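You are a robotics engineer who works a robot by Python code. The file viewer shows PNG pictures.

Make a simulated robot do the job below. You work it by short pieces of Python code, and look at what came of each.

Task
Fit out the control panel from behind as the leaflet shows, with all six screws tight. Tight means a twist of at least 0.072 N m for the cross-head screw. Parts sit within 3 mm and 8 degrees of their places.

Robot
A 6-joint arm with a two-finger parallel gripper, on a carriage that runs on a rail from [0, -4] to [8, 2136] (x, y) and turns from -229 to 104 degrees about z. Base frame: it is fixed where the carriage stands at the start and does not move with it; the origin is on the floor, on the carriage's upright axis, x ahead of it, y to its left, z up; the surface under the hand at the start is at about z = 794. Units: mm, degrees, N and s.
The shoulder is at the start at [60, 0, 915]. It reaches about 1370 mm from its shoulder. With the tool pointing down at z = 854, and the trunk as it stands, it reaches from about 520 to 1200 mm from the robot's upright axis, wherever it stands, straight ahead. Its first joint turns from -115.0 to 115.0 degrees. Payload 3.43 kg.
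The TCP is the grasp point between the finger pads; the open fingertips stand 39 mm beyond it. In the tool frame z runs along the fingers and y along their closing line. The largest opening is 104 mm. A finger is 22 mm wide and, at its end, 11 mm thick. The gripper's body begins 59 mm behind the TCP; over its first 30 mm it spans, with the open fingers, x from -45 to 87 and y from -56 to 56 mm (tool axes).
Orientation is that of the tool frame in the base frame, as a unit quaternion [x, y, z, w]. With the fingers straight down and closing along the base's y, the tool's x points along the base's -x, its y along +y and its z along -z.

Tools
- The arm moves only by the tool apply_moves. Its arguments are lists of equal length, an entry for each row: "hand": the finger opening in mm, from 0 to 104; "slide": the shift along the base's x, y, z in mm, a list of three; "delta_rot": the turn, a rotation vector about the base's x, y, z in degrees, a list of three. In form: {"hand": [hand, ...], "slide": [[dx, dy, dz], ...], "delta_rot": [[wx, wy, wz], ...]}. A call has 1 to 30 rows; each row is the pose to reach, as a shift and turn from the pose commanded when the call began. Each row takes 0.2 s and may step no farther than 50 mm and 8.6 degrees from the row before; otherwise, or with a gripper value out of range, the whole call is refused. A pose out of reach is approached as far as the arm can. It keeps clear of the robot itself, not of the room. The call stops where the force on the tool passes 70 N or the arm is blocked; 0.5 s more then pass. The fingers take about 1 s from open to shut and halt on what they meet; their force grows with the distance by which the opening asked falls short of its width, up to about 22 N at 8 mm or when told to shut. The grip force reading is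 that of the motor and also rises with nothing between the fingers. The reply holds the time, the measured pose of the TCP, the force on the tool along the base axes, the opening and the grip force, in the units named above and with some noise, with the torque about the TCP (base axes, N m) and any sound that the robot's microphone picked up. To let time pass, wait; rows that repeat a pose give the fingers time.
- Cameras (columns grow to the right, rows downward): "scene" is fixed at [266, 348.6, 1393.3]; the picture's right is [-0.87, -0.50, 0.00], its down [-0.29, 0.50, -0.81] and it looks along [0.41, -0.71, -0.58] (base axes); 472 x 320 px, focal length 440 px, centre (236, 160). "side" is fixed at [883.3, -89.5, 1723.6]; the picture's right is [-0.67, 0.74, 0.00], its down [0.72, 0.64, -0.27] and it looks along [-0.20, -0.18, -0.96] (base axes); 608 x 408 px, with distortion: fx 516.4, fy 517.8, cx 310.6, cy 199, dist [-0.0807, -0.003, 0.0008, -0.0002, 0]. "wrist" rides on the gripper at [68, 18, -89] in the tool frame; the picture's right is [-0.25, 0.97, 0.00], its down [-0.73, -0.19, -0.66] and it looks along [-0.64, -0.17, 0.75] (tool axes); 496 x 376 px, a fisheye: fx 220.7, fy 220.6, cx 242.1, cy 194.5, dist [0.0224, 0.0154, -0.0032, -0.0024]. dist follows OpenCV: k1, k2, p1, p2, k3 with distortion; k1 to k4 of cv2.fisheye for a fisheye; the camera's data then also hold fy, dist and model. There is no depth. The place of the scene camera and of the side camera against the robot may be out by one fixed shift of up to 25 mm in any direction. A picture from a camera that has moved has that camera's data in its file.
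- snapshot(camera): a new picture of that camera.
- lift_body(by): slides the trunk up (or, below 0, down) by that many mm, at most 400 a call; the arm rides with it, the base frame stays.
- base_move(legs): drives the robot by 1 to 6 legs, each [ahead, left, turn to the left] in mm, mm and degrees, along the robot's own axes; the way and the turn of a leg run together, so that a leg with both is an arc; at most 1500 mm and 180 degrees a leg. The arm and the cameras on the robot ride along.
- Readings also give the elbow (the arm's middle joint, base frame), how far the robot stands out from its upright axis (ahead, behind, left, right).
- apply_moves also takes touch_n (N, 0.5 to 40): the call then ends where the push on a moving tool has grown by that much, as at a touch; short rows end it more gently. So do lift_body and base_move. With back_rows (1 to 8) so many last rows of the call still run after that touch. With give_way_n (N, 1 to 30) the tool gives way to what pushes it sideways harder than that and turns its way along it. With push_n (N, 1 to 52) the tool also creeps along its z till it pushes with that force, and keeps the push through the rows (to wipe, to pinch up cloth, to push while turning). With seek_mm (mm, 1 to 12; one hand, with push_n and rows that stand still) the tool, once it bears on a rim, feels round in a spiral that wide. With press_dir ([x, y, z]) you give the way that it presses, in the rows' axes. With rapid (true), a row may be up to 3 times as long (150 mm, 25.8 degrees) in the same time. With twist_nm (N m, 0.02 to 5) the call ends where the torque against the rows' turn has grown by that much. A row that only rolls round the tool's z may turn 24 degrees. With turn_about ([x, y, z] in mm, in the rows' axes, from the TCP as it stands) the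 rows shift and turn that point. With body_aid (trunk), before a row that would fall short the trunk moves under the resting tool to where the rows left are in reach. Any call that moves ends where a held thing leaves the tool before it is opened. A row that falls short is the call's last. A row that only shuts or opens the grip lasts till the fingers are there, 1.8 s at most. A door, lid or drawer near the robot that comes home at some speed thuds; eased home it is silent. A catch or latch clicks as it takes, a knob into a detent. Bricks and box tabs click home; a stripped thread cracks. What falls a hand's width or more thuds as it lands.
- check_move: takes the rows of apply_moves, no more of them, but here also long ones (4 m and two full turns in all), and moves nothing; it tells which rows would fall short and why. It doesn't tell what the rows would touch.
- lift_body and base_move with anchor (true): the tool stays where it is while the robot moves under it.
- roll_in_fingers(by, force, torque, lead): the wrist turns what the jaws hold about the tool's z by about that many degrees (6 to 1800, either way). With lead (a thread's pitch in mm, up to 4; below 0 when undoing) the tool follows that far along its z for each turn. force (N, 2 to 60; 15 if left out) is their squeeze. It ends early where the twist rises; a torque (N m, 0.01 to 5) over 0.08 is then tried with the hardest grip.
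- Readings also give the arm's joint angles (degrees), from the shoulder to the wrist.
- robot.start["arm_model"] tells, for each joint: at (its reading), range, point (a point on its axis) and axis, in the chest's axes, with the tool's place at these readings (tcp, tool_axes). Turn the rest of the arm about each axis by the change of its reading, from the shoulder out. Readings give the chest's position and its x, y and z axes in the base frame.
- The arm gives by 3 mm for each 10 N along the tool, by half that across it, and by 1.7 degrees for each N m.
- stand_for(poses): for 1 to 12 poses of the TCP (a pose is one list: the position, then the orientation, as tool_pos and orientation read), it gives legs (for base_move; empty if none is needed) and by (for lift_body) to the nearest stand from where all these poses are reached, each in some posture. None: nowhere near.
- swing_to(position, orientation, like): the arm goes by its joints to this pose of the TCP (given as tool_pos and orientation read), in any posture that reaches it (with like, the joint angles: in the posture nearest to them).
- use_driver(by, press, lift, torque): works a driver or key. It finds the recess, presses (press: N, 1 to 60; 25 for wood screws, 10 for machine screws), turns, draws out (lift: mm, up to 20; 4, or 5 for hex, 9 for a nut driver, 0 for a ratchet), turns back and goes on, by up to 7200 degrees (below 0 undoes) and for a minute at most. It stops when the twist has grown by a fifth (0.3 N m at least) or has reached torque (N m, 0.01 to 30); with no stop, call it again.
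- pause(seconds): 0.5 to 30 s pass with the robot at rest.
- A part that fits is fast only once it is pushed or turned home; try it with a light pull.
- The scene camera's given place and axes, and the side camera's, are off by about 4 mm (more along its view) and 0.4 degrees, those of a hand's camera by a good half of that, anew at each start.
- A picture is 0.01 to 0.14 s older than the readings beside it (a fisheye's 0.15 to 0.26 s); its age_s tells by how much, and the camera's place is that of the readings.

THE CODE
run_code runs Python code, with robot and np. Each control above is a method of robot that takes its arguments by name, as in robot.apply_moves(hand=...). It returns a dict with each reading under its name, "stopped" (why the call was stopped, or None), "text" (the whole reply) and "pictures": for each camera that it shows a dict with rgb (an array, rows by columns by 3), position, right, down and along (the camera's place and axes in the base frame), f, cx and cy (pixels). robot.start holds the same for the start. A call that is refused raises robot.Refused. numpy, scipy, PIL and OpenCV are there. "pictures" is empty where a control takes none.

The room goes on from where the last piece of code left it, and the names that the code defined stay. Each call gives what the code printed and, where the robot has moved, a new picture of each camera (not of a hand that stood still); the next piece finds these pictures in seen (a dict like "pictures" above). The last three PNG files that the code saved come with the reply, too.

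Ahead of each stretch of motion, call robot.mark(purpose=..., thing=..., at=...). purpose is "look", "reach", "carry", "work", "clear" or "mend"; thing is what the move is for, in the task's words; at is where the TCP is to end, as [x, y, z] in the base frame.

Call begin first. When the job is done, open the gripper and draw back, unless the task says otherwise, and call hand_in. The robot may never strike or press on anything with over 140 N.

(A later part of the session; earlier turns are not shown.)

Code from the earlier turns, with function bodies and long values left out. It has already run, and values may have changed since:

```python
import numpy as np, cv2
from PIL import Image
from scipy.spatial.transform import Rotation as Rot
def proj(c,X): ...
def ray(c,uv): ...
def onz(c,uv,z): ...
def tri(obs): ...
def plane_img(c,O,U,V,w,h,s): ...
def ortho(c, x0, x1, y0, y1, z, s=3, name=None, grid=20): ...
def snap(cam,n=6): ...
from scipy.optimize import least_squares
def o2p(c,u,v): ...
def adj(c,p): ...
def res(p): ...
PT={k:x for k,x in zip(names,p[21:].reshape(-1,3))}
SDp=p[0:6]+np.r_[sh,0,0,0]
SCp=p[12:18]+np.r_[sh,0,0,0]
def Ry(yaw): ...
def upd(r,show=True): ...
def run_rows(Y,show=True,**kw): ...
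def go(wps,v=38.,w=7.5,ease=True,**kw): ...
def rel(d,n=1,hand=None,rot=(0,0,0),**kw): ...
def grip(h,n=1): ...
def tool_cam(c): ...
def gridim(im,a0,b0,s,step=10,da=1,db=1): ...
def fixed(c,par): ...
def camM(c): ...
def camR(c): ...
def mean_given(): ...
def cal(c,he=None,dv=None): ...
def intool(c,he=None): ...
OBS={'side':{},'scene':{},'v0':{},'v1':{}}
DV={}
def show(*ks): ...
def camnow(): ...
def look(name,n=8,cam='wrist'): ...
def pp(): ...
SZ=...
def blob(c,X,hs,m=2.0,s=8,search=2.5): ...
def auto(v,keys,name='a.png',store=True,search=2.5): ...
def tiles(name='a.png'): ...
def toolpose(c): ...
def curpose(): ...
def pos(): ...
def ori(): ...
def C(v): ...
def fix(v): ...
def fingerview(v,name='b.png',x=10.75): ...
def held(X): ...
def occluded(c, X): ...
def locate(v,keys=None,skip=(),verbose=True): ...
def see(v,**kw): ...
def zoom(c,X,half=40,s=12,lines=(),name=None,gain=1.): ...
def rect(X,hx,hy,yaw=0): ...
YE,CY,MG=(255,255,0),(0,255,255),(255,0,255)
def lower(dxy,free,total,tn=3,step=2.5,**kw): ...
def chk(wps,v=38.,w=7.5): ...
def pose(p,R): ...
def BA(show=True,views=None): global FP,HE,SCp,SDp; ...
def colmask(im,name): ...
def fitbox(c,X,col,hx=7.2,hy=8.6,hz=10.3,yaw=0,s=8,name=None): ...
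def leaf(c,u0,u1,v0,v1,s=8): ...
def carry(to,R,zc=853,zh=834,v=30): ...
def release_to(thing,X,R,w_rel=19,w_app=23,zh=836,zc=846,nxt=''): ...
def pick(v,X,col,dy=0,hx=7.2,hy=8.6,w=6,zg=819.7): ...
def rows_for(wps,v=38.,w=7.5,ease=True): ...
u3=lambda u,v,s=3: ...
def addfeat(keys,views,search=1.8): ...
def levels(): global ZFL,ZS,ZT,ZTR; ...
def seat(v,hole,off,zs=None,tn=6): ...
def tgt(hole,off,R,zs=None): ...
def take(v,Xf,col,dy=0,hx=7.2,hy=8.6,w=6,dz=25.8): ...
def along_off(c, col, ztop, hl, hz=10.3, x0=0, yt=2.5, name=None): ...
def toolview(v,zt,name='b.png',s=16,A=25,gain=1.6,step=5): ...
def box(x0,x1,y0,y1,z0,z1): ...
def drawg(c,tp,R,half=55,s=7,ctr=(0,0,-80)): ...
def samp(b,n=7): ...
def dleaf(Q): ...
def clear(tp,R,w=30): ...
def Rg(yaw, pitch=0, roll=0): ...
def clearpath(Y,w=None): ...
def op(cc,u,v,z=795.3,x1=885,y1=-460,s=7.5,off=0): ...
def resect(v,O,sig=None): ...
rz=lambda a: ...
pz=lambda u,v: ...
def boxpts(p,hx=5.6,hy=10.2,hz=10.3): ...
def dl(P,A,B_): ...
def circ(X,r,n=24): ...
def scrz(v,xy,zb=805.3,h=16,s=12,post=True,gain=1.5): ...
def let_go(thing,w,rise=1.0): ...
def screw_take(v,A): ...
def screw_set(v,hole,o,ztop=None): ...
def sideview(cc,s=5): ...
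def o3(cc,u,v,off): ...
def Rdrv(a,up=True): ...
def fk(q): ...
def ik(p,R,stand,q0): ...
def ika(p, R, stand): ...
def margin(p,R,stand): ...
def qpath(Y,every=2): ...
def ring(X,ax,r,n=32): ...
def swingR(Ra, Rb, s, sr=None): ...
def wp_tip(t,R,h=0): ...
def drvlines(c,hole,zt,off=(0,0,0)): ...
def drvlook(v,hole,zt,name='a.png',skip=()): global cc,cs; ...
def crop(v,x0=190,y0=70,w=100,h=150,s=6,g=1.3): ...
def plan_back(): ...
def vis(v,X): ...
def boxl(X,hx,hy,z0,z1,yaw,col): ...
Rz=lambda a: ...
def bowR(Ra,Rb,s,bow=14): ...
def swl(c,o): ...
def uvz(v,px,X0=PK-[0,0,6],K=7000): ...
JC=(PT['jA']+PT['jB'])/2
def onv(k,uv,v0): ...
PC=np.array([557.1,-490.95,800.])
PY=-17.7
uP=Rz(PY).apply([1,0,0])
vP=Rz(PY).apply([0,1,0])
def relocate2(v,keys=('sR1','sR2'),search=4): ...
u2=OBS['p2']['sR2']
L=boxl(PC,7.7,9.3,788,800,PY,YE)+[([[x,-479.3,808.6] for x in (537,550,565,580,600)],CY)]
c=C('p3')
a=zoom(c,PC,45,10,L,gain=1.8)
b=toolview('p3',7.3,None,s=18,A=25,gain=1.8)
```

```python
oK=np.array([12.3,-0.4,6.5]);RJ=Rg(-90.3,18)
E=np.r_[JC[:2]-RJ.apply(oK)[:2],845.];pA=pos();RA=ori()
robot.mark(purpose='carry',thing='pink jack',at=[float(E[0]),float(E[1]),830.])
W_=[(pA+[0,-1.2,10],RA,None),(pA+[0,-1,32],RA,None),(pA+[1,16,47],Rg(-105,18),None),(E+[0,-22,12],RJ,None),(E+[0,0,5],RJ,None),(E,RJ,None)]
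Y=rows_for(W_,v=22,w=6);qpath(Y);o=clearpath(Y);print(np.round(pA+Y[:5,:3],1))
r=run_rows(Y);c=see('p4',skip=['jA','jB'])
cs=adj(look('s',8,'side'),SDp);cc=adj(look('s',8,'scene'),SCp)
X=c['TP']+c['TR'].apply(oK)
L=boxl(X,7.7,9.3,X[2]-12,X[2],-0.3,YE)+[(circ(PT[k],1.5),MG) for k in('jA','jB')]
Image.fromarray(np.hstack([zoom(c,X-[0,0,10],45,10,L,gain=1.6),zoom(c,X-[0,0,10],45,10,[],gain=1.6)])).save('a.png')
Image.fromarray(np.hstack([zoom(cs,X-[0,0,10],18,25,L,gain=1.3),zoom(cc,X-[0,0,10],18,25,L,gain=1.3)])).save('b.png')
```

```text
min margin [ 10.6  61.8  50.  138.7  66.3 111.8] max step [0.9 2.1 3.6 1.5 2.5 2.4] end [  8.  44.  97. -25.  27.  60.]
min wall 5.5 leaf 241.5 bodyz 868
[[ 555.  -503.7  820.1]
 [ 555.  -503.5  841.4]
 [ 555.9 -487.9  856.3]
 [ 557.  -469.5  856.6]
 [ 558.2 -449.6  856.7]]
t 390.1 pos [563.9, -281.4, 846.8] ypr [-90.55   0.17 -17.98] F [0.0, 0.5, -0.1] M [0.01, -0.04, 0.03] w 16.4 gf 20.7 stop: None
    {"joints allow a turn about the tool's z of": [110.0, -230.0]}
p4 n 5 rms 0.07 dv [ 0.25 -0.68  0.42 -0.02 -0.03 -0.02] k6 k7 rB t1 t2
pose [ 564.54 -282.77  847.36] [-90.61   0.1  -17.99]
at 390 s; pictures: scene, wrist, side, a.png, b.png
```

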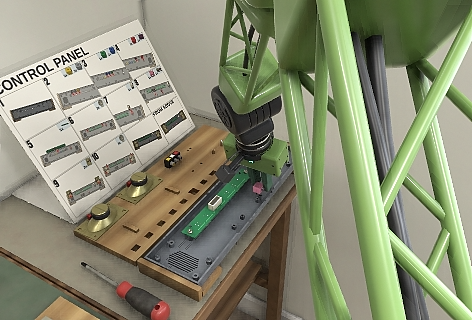

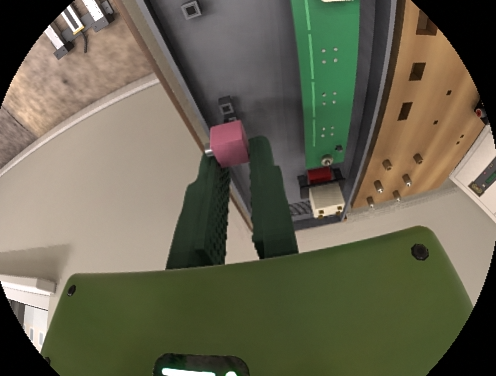

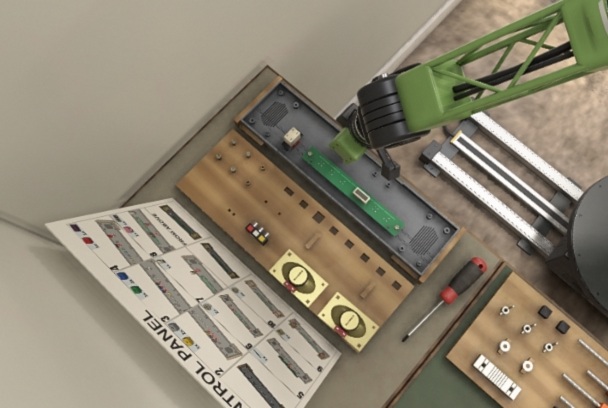

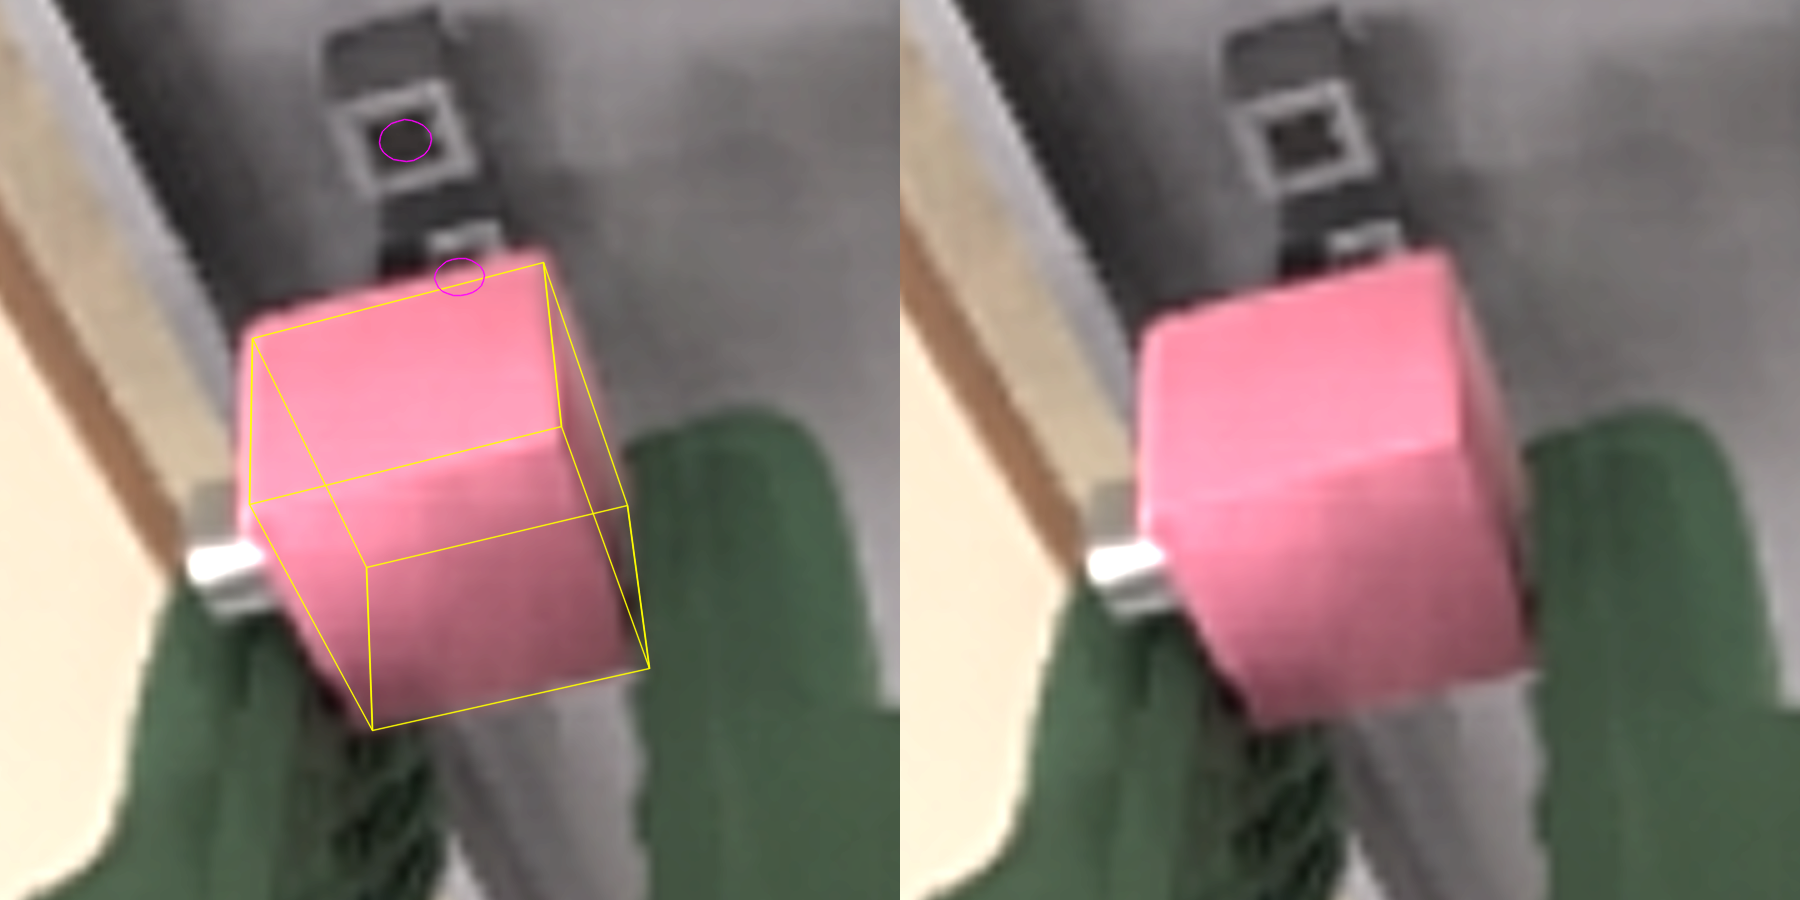

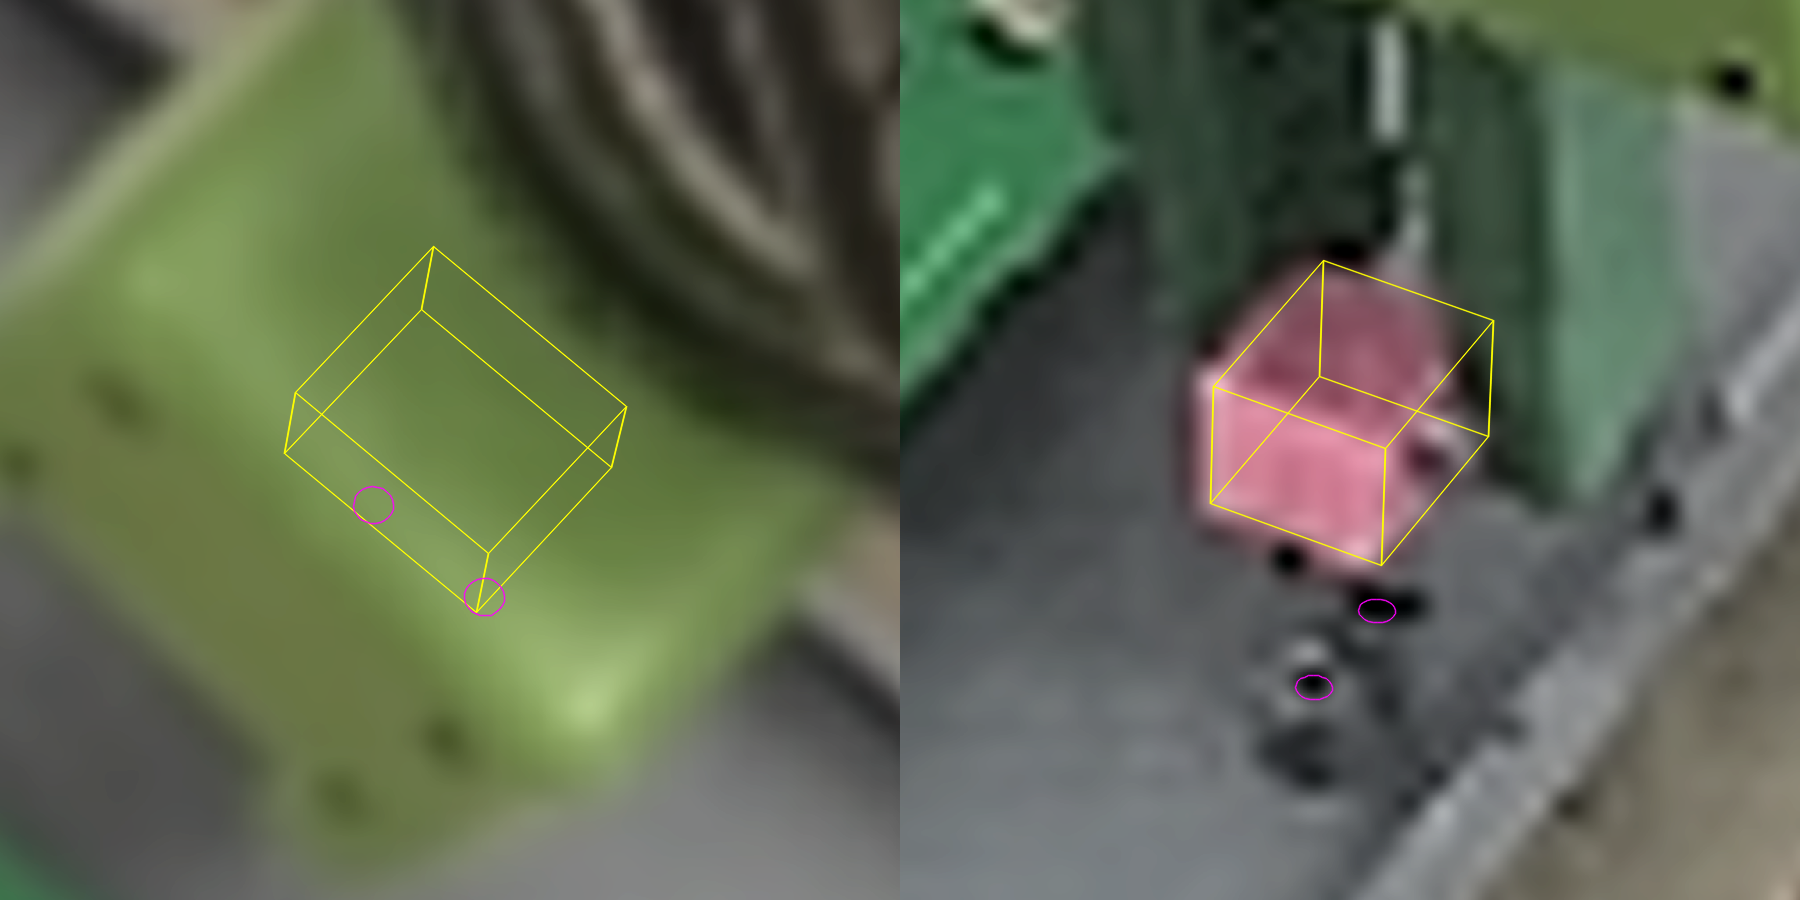

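```python
X0=X-[0,0,10];fw=lambda p:proj(c,X0)+(np.array(p,float)-450)/10;fs=lambda p:proj(cc,X0)+(np.array(p,float)-[1350,450])/25
# corner signs: (x: -1 nozzle side, y: +1 near, z: 0 top / -1 bottom)
Ow={(-1,1,-1):(243,324),(1,1,-1):(548,246),(1,1,0):(559,441),(-1,1,0):(238,520),(-1,-1,0):(360,731),(1,-1,0):(640,668)}
Os={(1,1,0):(1198,370),(1,1,-1):(1195,513),(-1,1,-1):(1378,577),(-1,1,0):(1383,434),(1,-1,0):(1320,252)}
def corn(p,s): return p[:3]+Rot.from_euler('xyz',p[3:6],degrees=True).apply([s[0]*p[6]/2,s[1]*p[7]/2,s[2]*p[8]])
def res(p):
    e=[(proj(c,corn(p,s))-fw(u))/0.3 for s,u in Ow.items()]+[(proj(cc,corn(p,s))-fs(u))/0.45 for s,u in Os.items()]
    return np.r_[np.ravel(e),p[3]/8,p[4]/1.5,(p[5]+.6)/2,(p[6]-16)/.3,(p[7]-19)/1,(p[8]-13)/2]
s=least_squares(res,np.r_[X,0,0,0,16,19,13]);p=s.x;print(np.round(p,2),np.round(np.sqrt(np.diag(np.linalg.inv(s.jac.T@s.jac))),2),np.round(s.fun,1))
def boxp(p,col=YE):
    a=[corn(p,(i,j,0)) for i,j in((1,1),(1,-1),(-1,-1),(-1,1))];b=[corn(p,(i,j,-1)) for i,j in((1,1),(1,-1),(-1,-1),(-1,1))]
    return [(a,col),(b,col)]+[([u,w],col) for u,w in zip(a,b)]
Rp=Rot.from_euler('xyz',p[3:6],degrees=True)
pins=[[p[:3]+Rp.apply([0,y,-p[8]-z]) for z in (0,6)] for y in (5.5,-5.5)]
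L=boxp(p)+[(q,CY) for q in pins]+[(circ(PT[k],1.5),MG) for k in('jA','jB')]
Image.fromarray(np.hstack([zoom(c,X0,45,10,L,gain=1.6),zoom(cc,X0,18,25,L,gain=1.6)])).save('a.png');print(JC)
```

```text
[ 564.09 -272.1   838.66    1.73   -0.97   -0.5    15.76   17.91   13.58] [0.15 0.57 0.53 1.11 0.51 0.48 0.15 0.45 0.33] [ 0.2 -0.5 -1.7  0.6  0.8  0.4 -0.2 -0.6 -0.8 -0.3  1.8  0.5  1.1  0.3
  0.6 -0.5 -0.2 -0.3  0.2  0.5 -0.4  0.5  0.2 -0.6  0.  -0.8 -1.1  0.3]
[ 564.0984531  -273.25417791  806.44406252]
at 390 s; pictures: a.png
```

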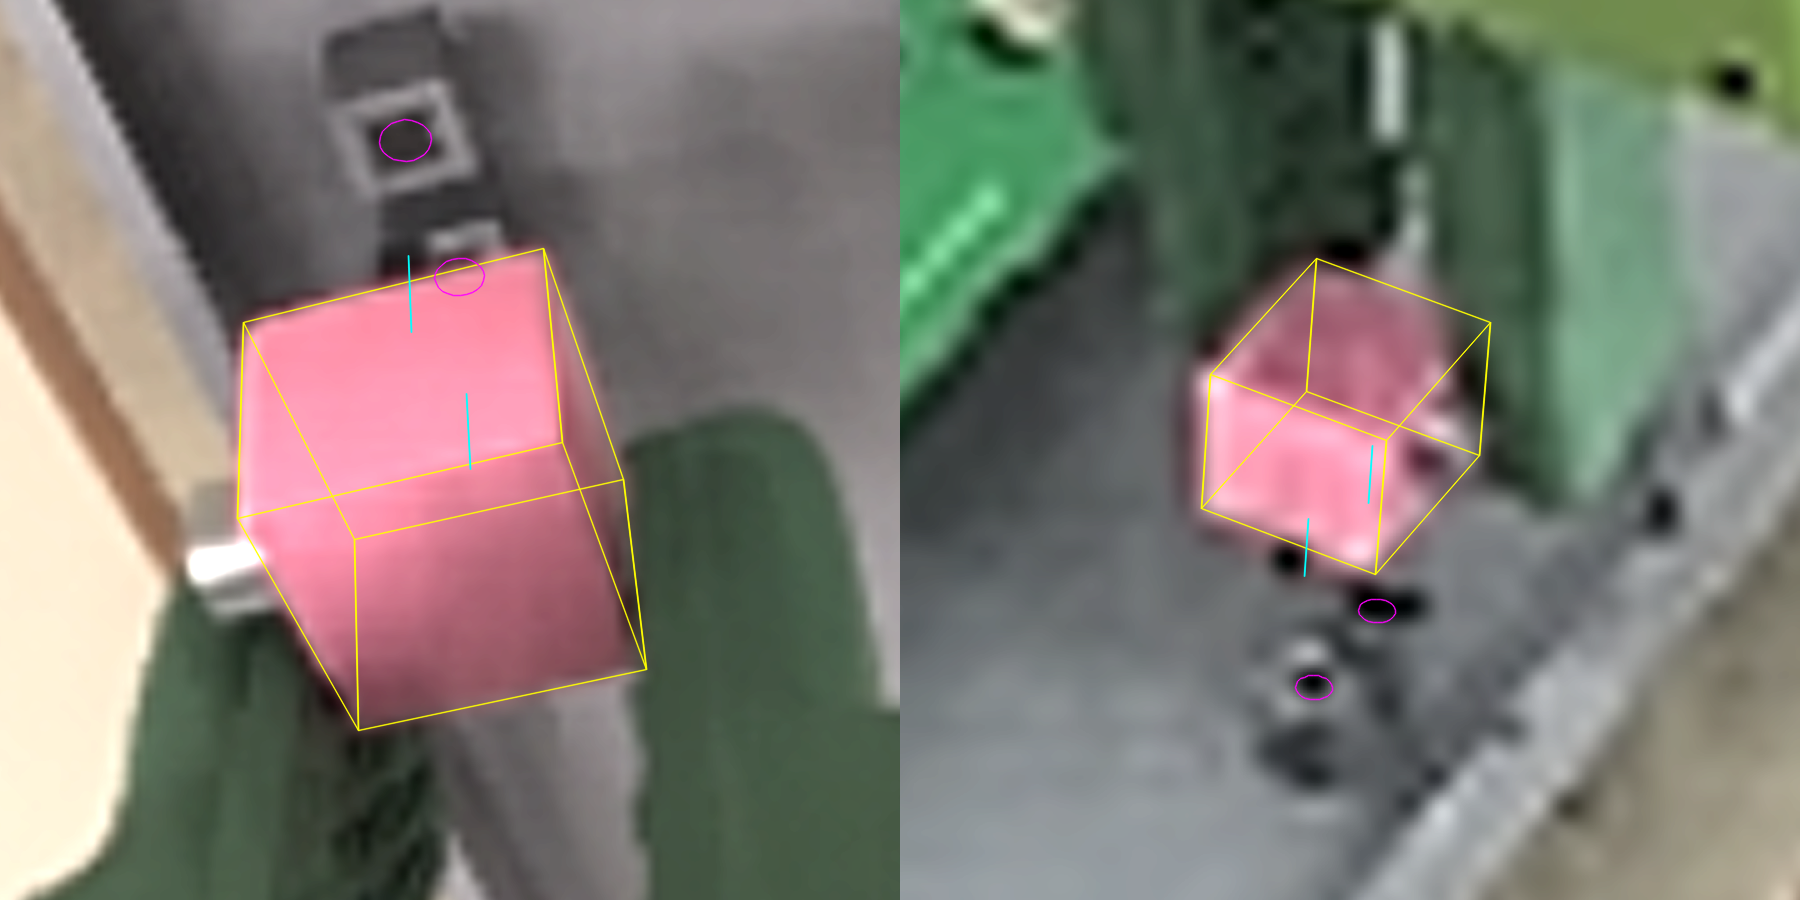

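```python
pK=np.r_[c['TR'].inv().apply(p[:3]-c['TP'])];RKt=c['TR'].inv()*Rp;dK=p[6:9].copy()
def pinkp(c): return np.r_[c['TP']+c['TR'].apply(pK),(c['TR']*RKt).as_euler('xyz',degrees=True),dK]
def pinkview(v,name='a.png'):
    global cc
    c=see(v,skip=['jA','jB']);cc=adj(look('s',8,'scene'),SCp);p=pinkp(c);Rp=Rot.from_euler('xyz',p[3:6],degrees=True)
    tips=[p[:3]+Rp.apply([0,y,-p[8]-5.5]) for y in (5.5,-5.5)];print('tips-sockets',np.round(tips[0]-PT['jA'],2),np.round(tips[1]-PT['jB'],2))
    L=boxp(p)+[(rect(t,1.5,1.5),CY) for t in tips[:1]]+[(rect(PT[k],1.9,1.9),MG) for k in('jA',)]
    X0=p[:3]-[0,0,12]
    Image.fromarray(np.vstack([np.hstack([zoom(c,X0,40,11,L,gain=1.8),zoom(c,X0,40,11,[],gain=1.8)])])).save(name)
    Image.fromarray(np.hstack([zoom(cc,X0,16,25,L,gain=1.8),zoom(cc,X0,16,25,[],gain=1.8)])).save('b.png');return c,tips
pA=pos();r=go([(pA+[-0.1,-1.75,-5],None,None),(pA+[-0.1,-1.75,-10.8],None,None)],v=8)
c,tips=pinkview('p5')
```

```text
t 391.4 pos [562.6, -283.3, 835.2] ypr [-90.55   0.17 -17.82] F [-0.3, 0.0, 0.3] M [0.01, 0.0, 0.0] w 16.4 gf 20.2 stop: None
    {"joints allow a turn about the tool's z of": [110.0, -230.0]}
p5 n 5 rms 0.07 dv [ 1.    0.19  0.95 -0.04 -0.09 -0.05] k6 k7 rB t1 t2
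pose [ 564.1  -283.74  836.06] [-90.63   0.09 -17.87]
tips-sockets [-0.08  0.81  2.06] [-0.13  0.81  1.66]
at 391 s; pictures: scene, wrist, side, a.png, b.png
```

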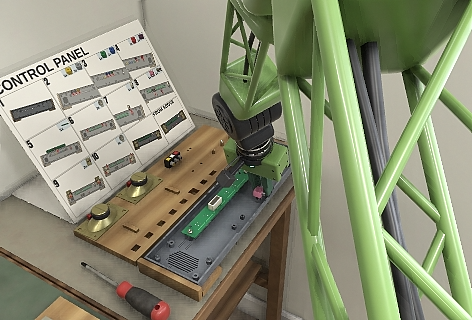

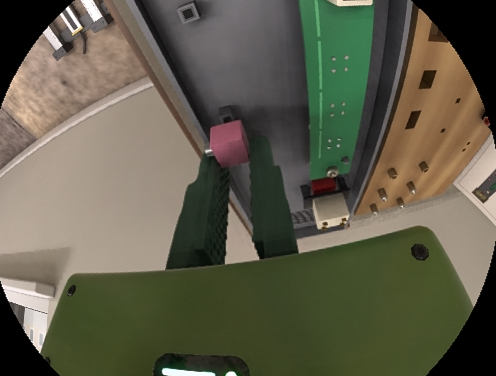

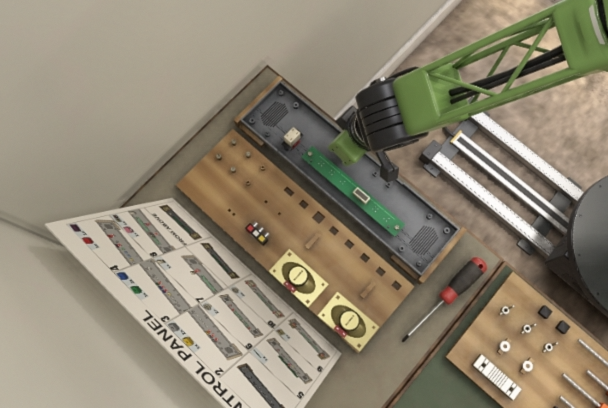

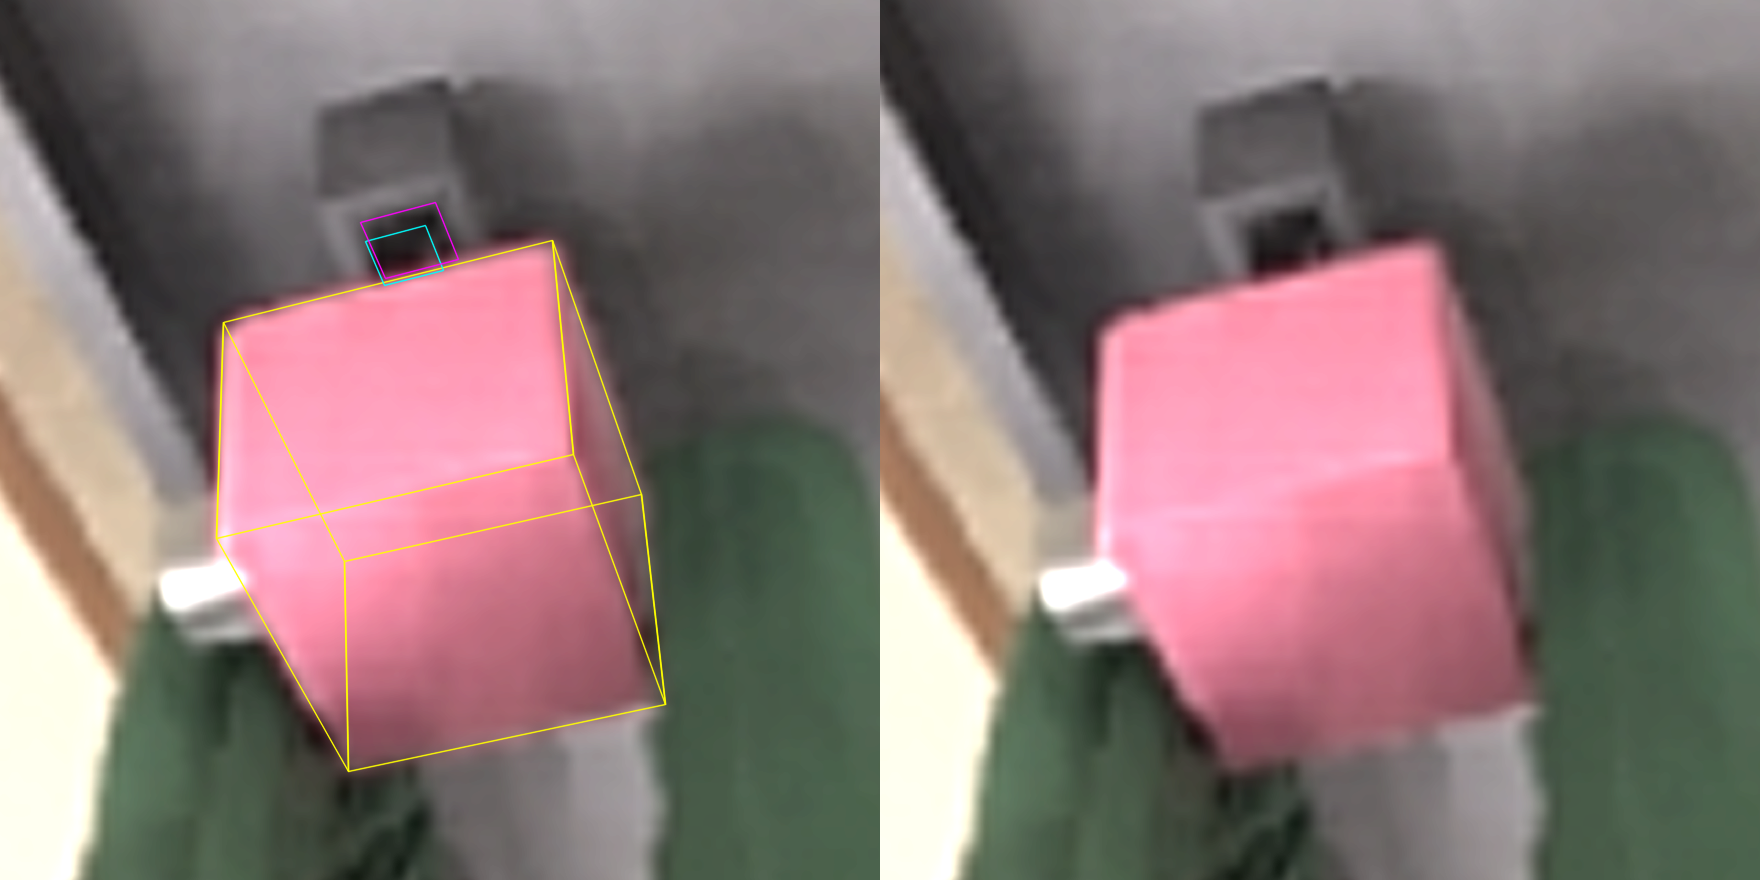

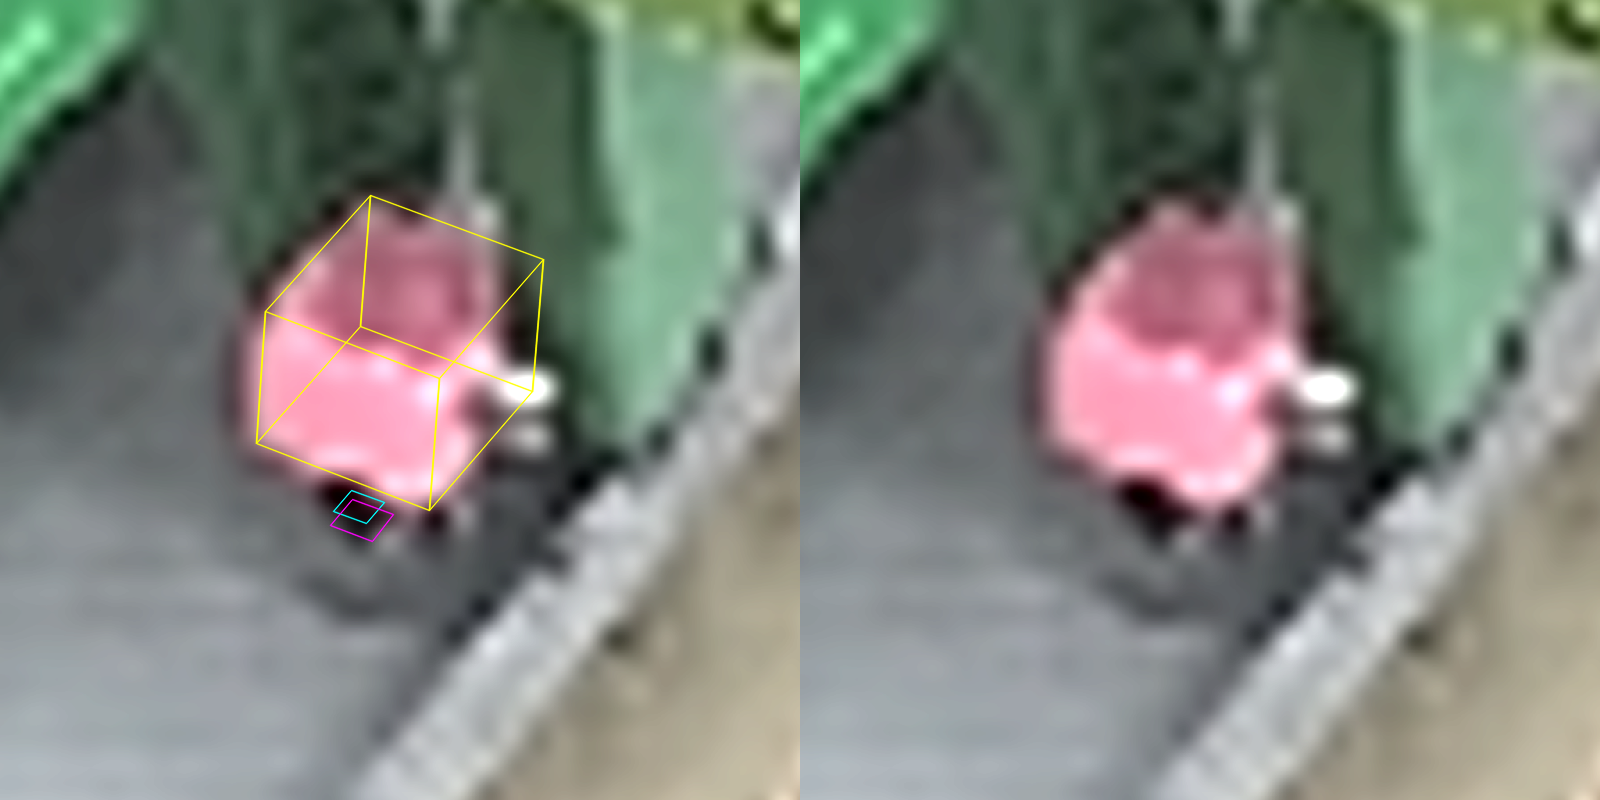

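```python
r=lower([0.1,-0.8],0.8,8.5,tn=3.5,step=1.1)
c,tips=pinkview('p6')
```

```text
t 392.7 pos [564.5, -284.2, 833.9] ypr [-90.67  -0.06 -17.73] F [0.3, -0.6, 0.5] M [0.03, 0.02, 0.0] w 16.0 gf 19.7 stop: stopped in row 4: the force on the tool changed by as much as was asked; the commanded pose now lies on the row's line, as far along as the tool got
    {"joints allow a turn about the tool's z of": [110.0, -230.0], 'stopped in row 4': "the force on the tool changed by as much as was asked; the commanded pose now lies on the row's line, as far along as the tool got"}
p6 n 5 rms 0.08 dv [-0.05  0.06  0.08 -0.03  0.01 -0.04] k6 k7 rB t1 t2
pose [ 563.71 -284.87  833.09] [-90.71   0.02 -17.82]
tips-sockets [-0.42 -0.29 -0.88] [-0.48 -0.3  -1.29]
at 393 s; pictures: scene, wrist, side, a.png, b.png
```

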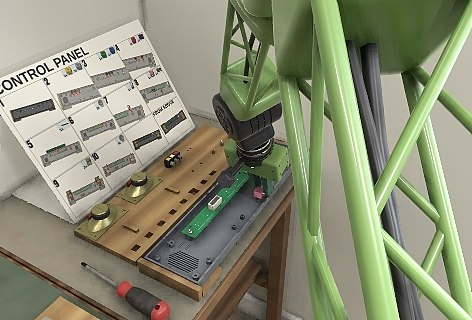

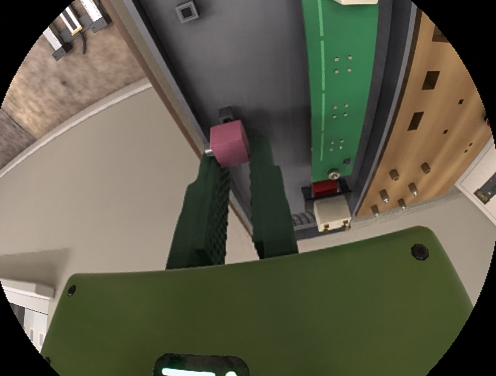

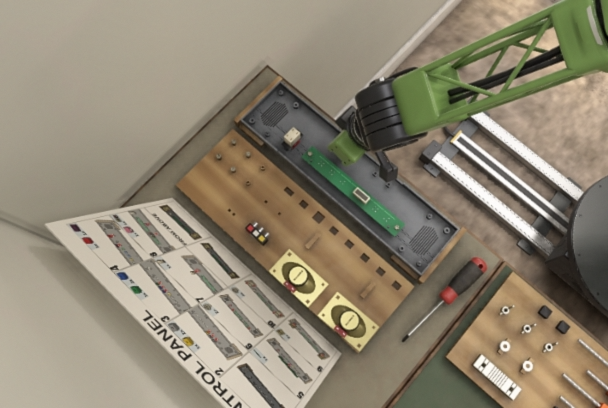

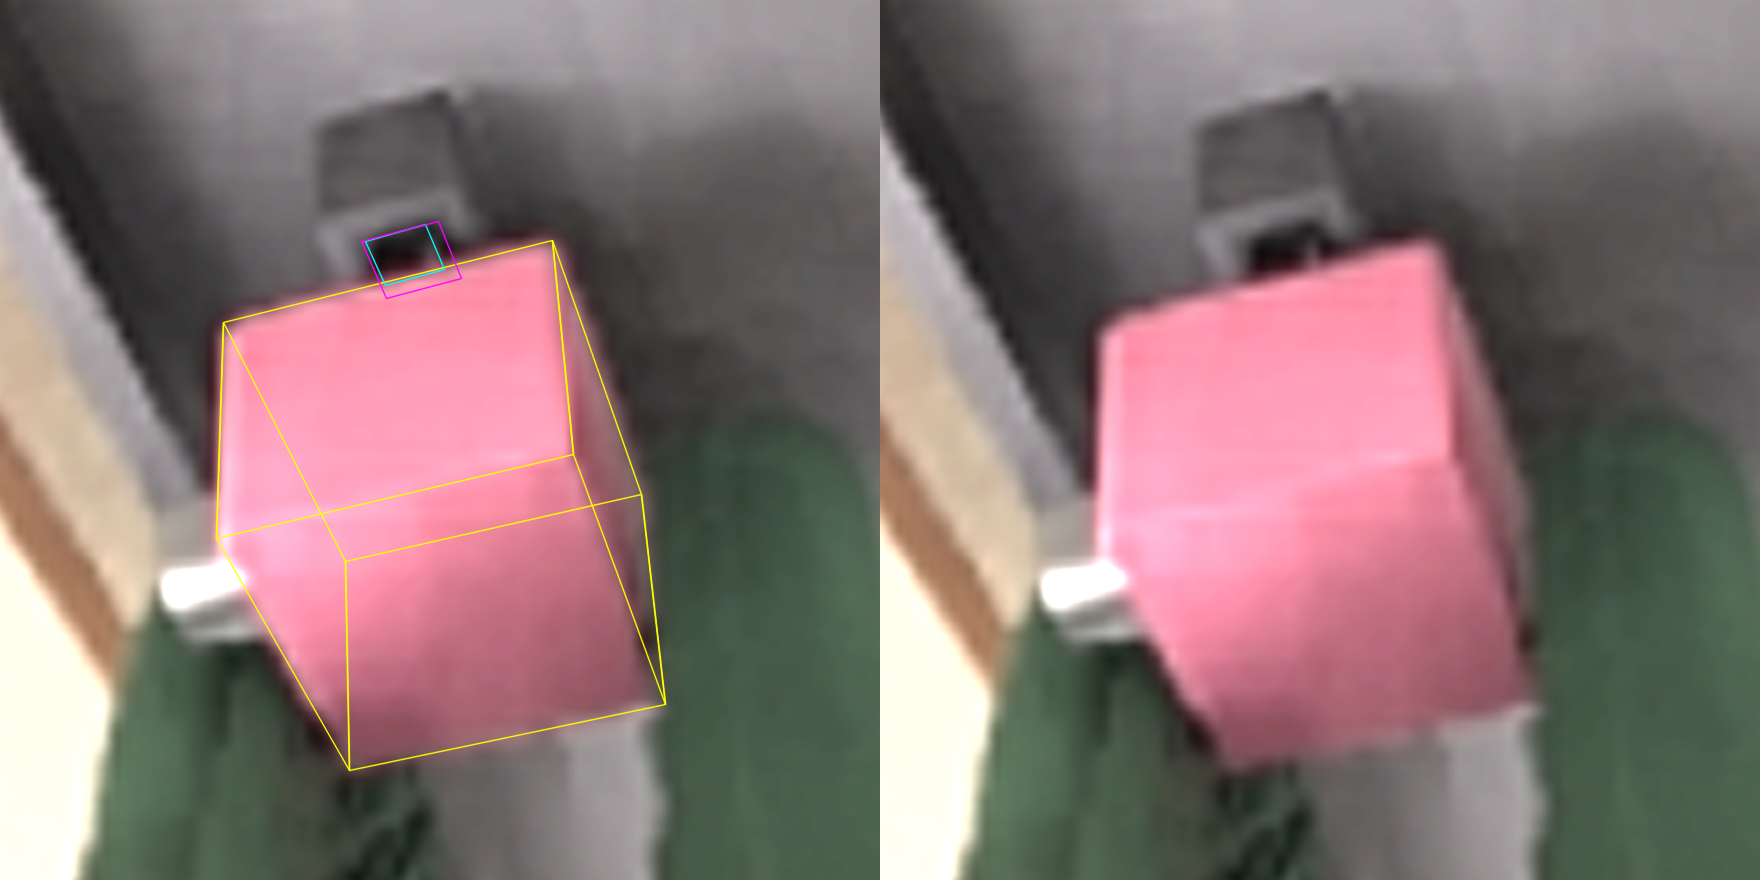

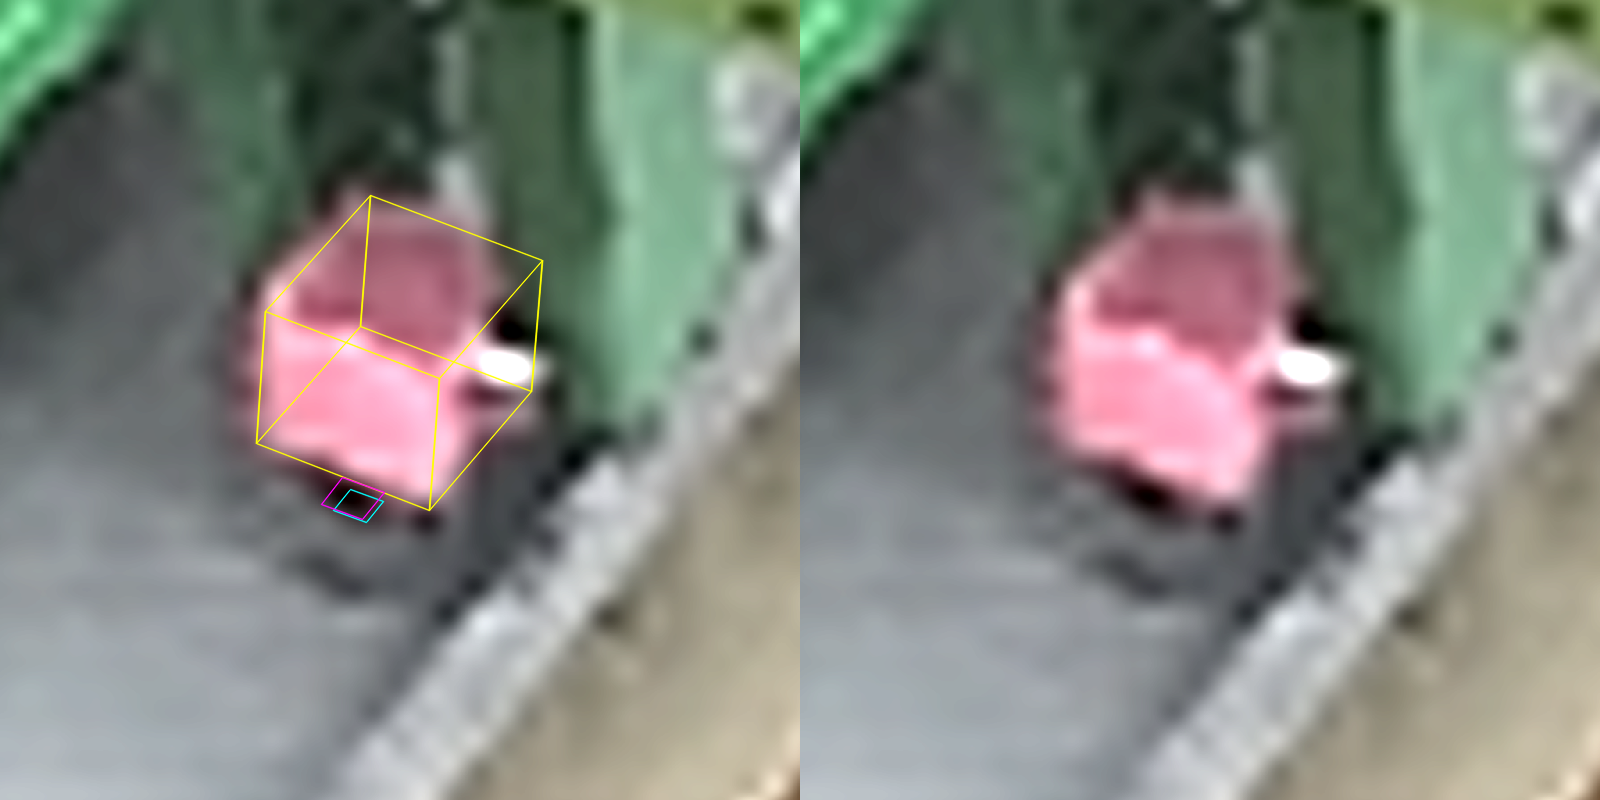

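```python
robot.mark(purpose='work',thing='pink jack',at=[564.2,-284.6,828.5])
r=lower([0.6,0.2],0.0,6.5,tn=6,step=0.9)
c,tips=pinkview('p7')
```

```text
t 394.4 pos [564.8, -284.3, 833.8] ypr [-90.54   0.25 -17.9 ] F [-2.3, -1.2, 0.9] M [-0.04, 0.13, 0.04] w 16.0 gf 20.2 stop: stopped in row 6: the force on the tool changed by as much as was asked; the commanded pose now lies on the row's line, as far along as the tool got
    {"joints allow a turn about the tool's z of": [110.0, -230.0], 'stopped in row 6': "the force on the tool changed by as much as was asked; the commanded pose now lies on the row's line, as far along as the tool got"}
p7 n 5 rms 0.06 dv [-0.36 -0.4  -0.29 -0.02  0.06 -0.03] k6 k7 rB t1 t2
pose [ 563.96 -284.96  833.14] [-90.56   0.37 -17.88]
tips-sockets [-0.35 -0.41 -0.85] [-0.41 -0.41 -1.25]
at 394 s; pictures: scene, wrist, side, a.png, b.png
```

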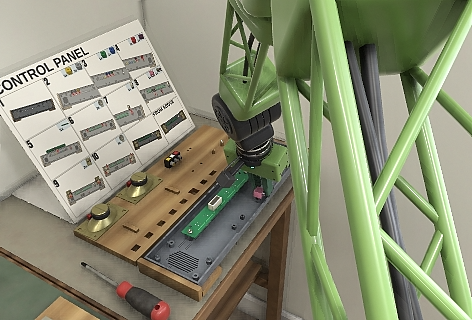

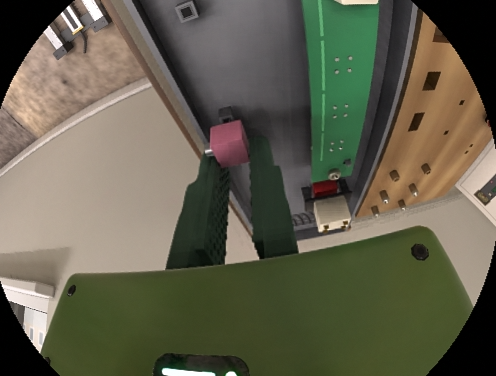

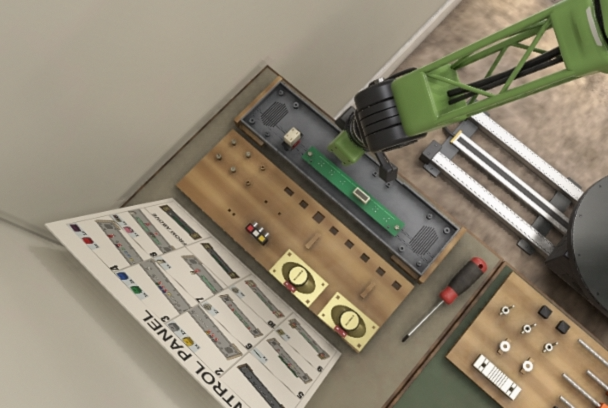

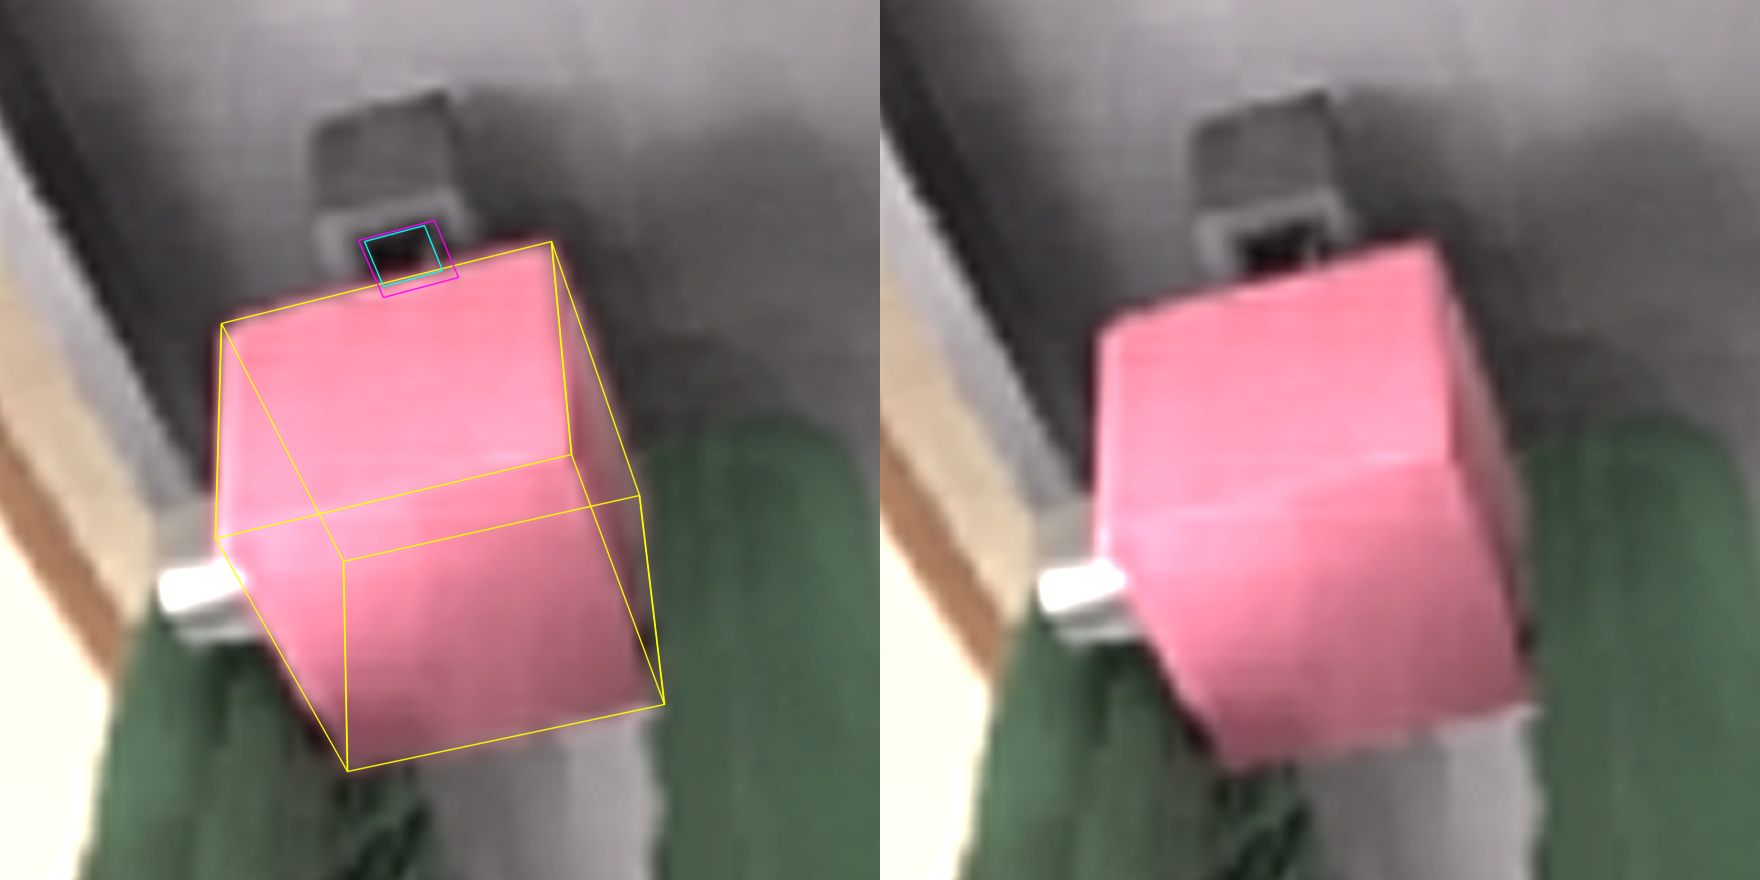

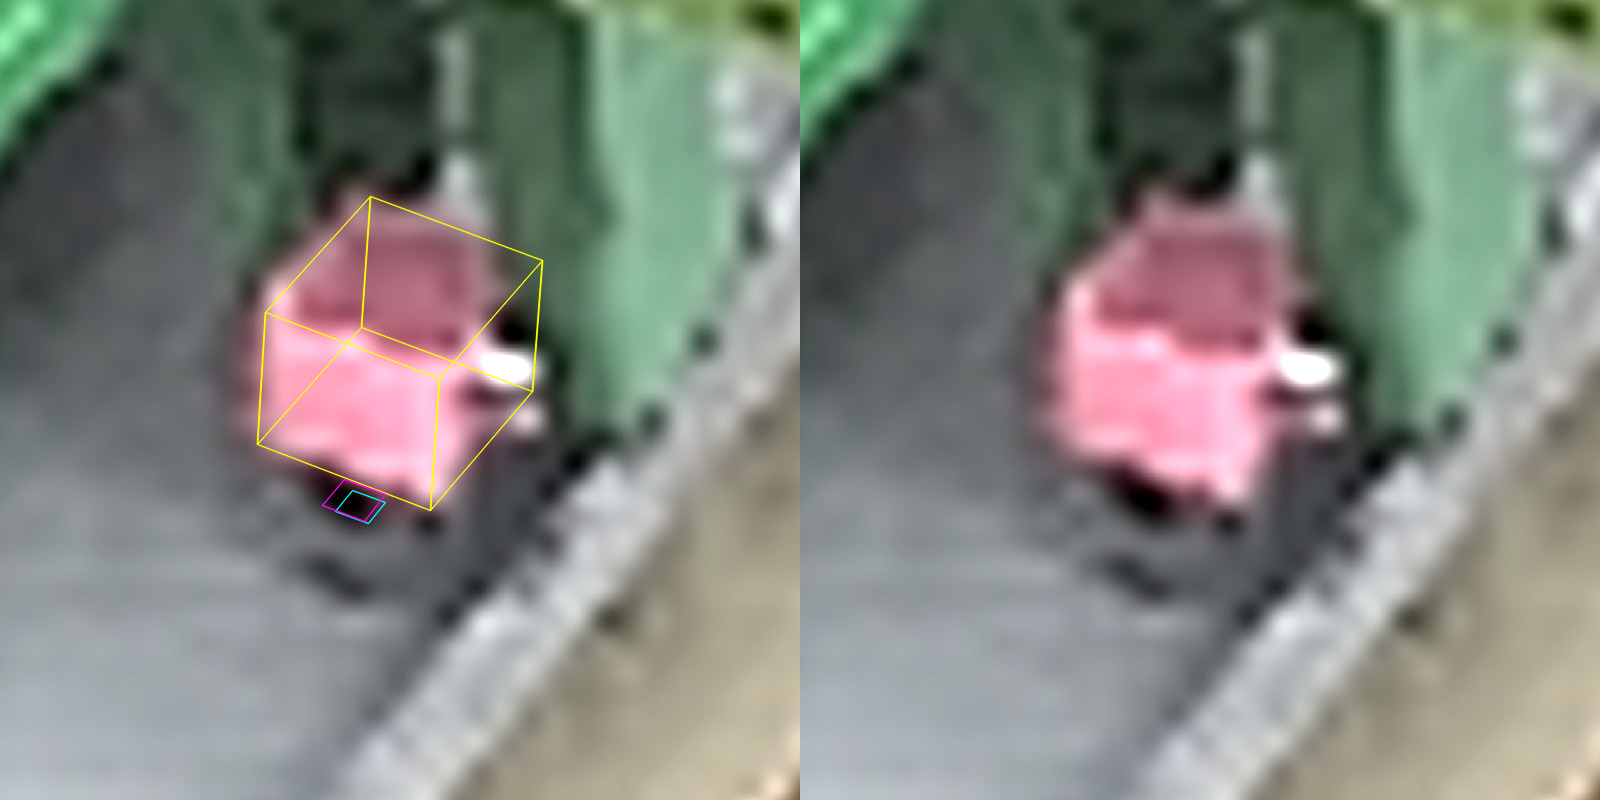

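```python
pA=pos();RA=ori();zk=RA.apply([0,0,1])
robot.mark(purpose='clear',thing='pink jack',at=[float(x) for x in pA-zk*25])
run_rows([[-0.3,0,0.4,0,0,0,23],np.r_[np.array([-0.3,0,0])-zk*2.5,0,0,0,24]])
look('p8');c=see('p8',skip=['jA','jB'])
Pk=np.r_[JC[:2],824.4,0,0,-0.3,dK]
zoom(c,Pk[:3]-[0,0,10],40,11,boxp(Pk),gain=1.8,name='a.png');
```

```text
t 396.1 pos [564.7, -283.9, 835.0] ypr [-90.67  -0.06 -17.57] F [-0.4, 0.7, -0.4] M [0.02, -0.01, -0.03] w 24.2 gf 0.2 stop: None
    {"joints allow a turn about the tool's z of": [110.0, -230.0]}
p8 n 5 rms 0.11 dv [ 0.25 -0.59  0.59 -0.05 -0.03  0.02] k6 k7 rB t1 t2
pose [ 564.93 -284.6   835.58] [-90.67  -0.12 -17.61]
at 396 s; pictures: scene, wrist, side, a.png
```

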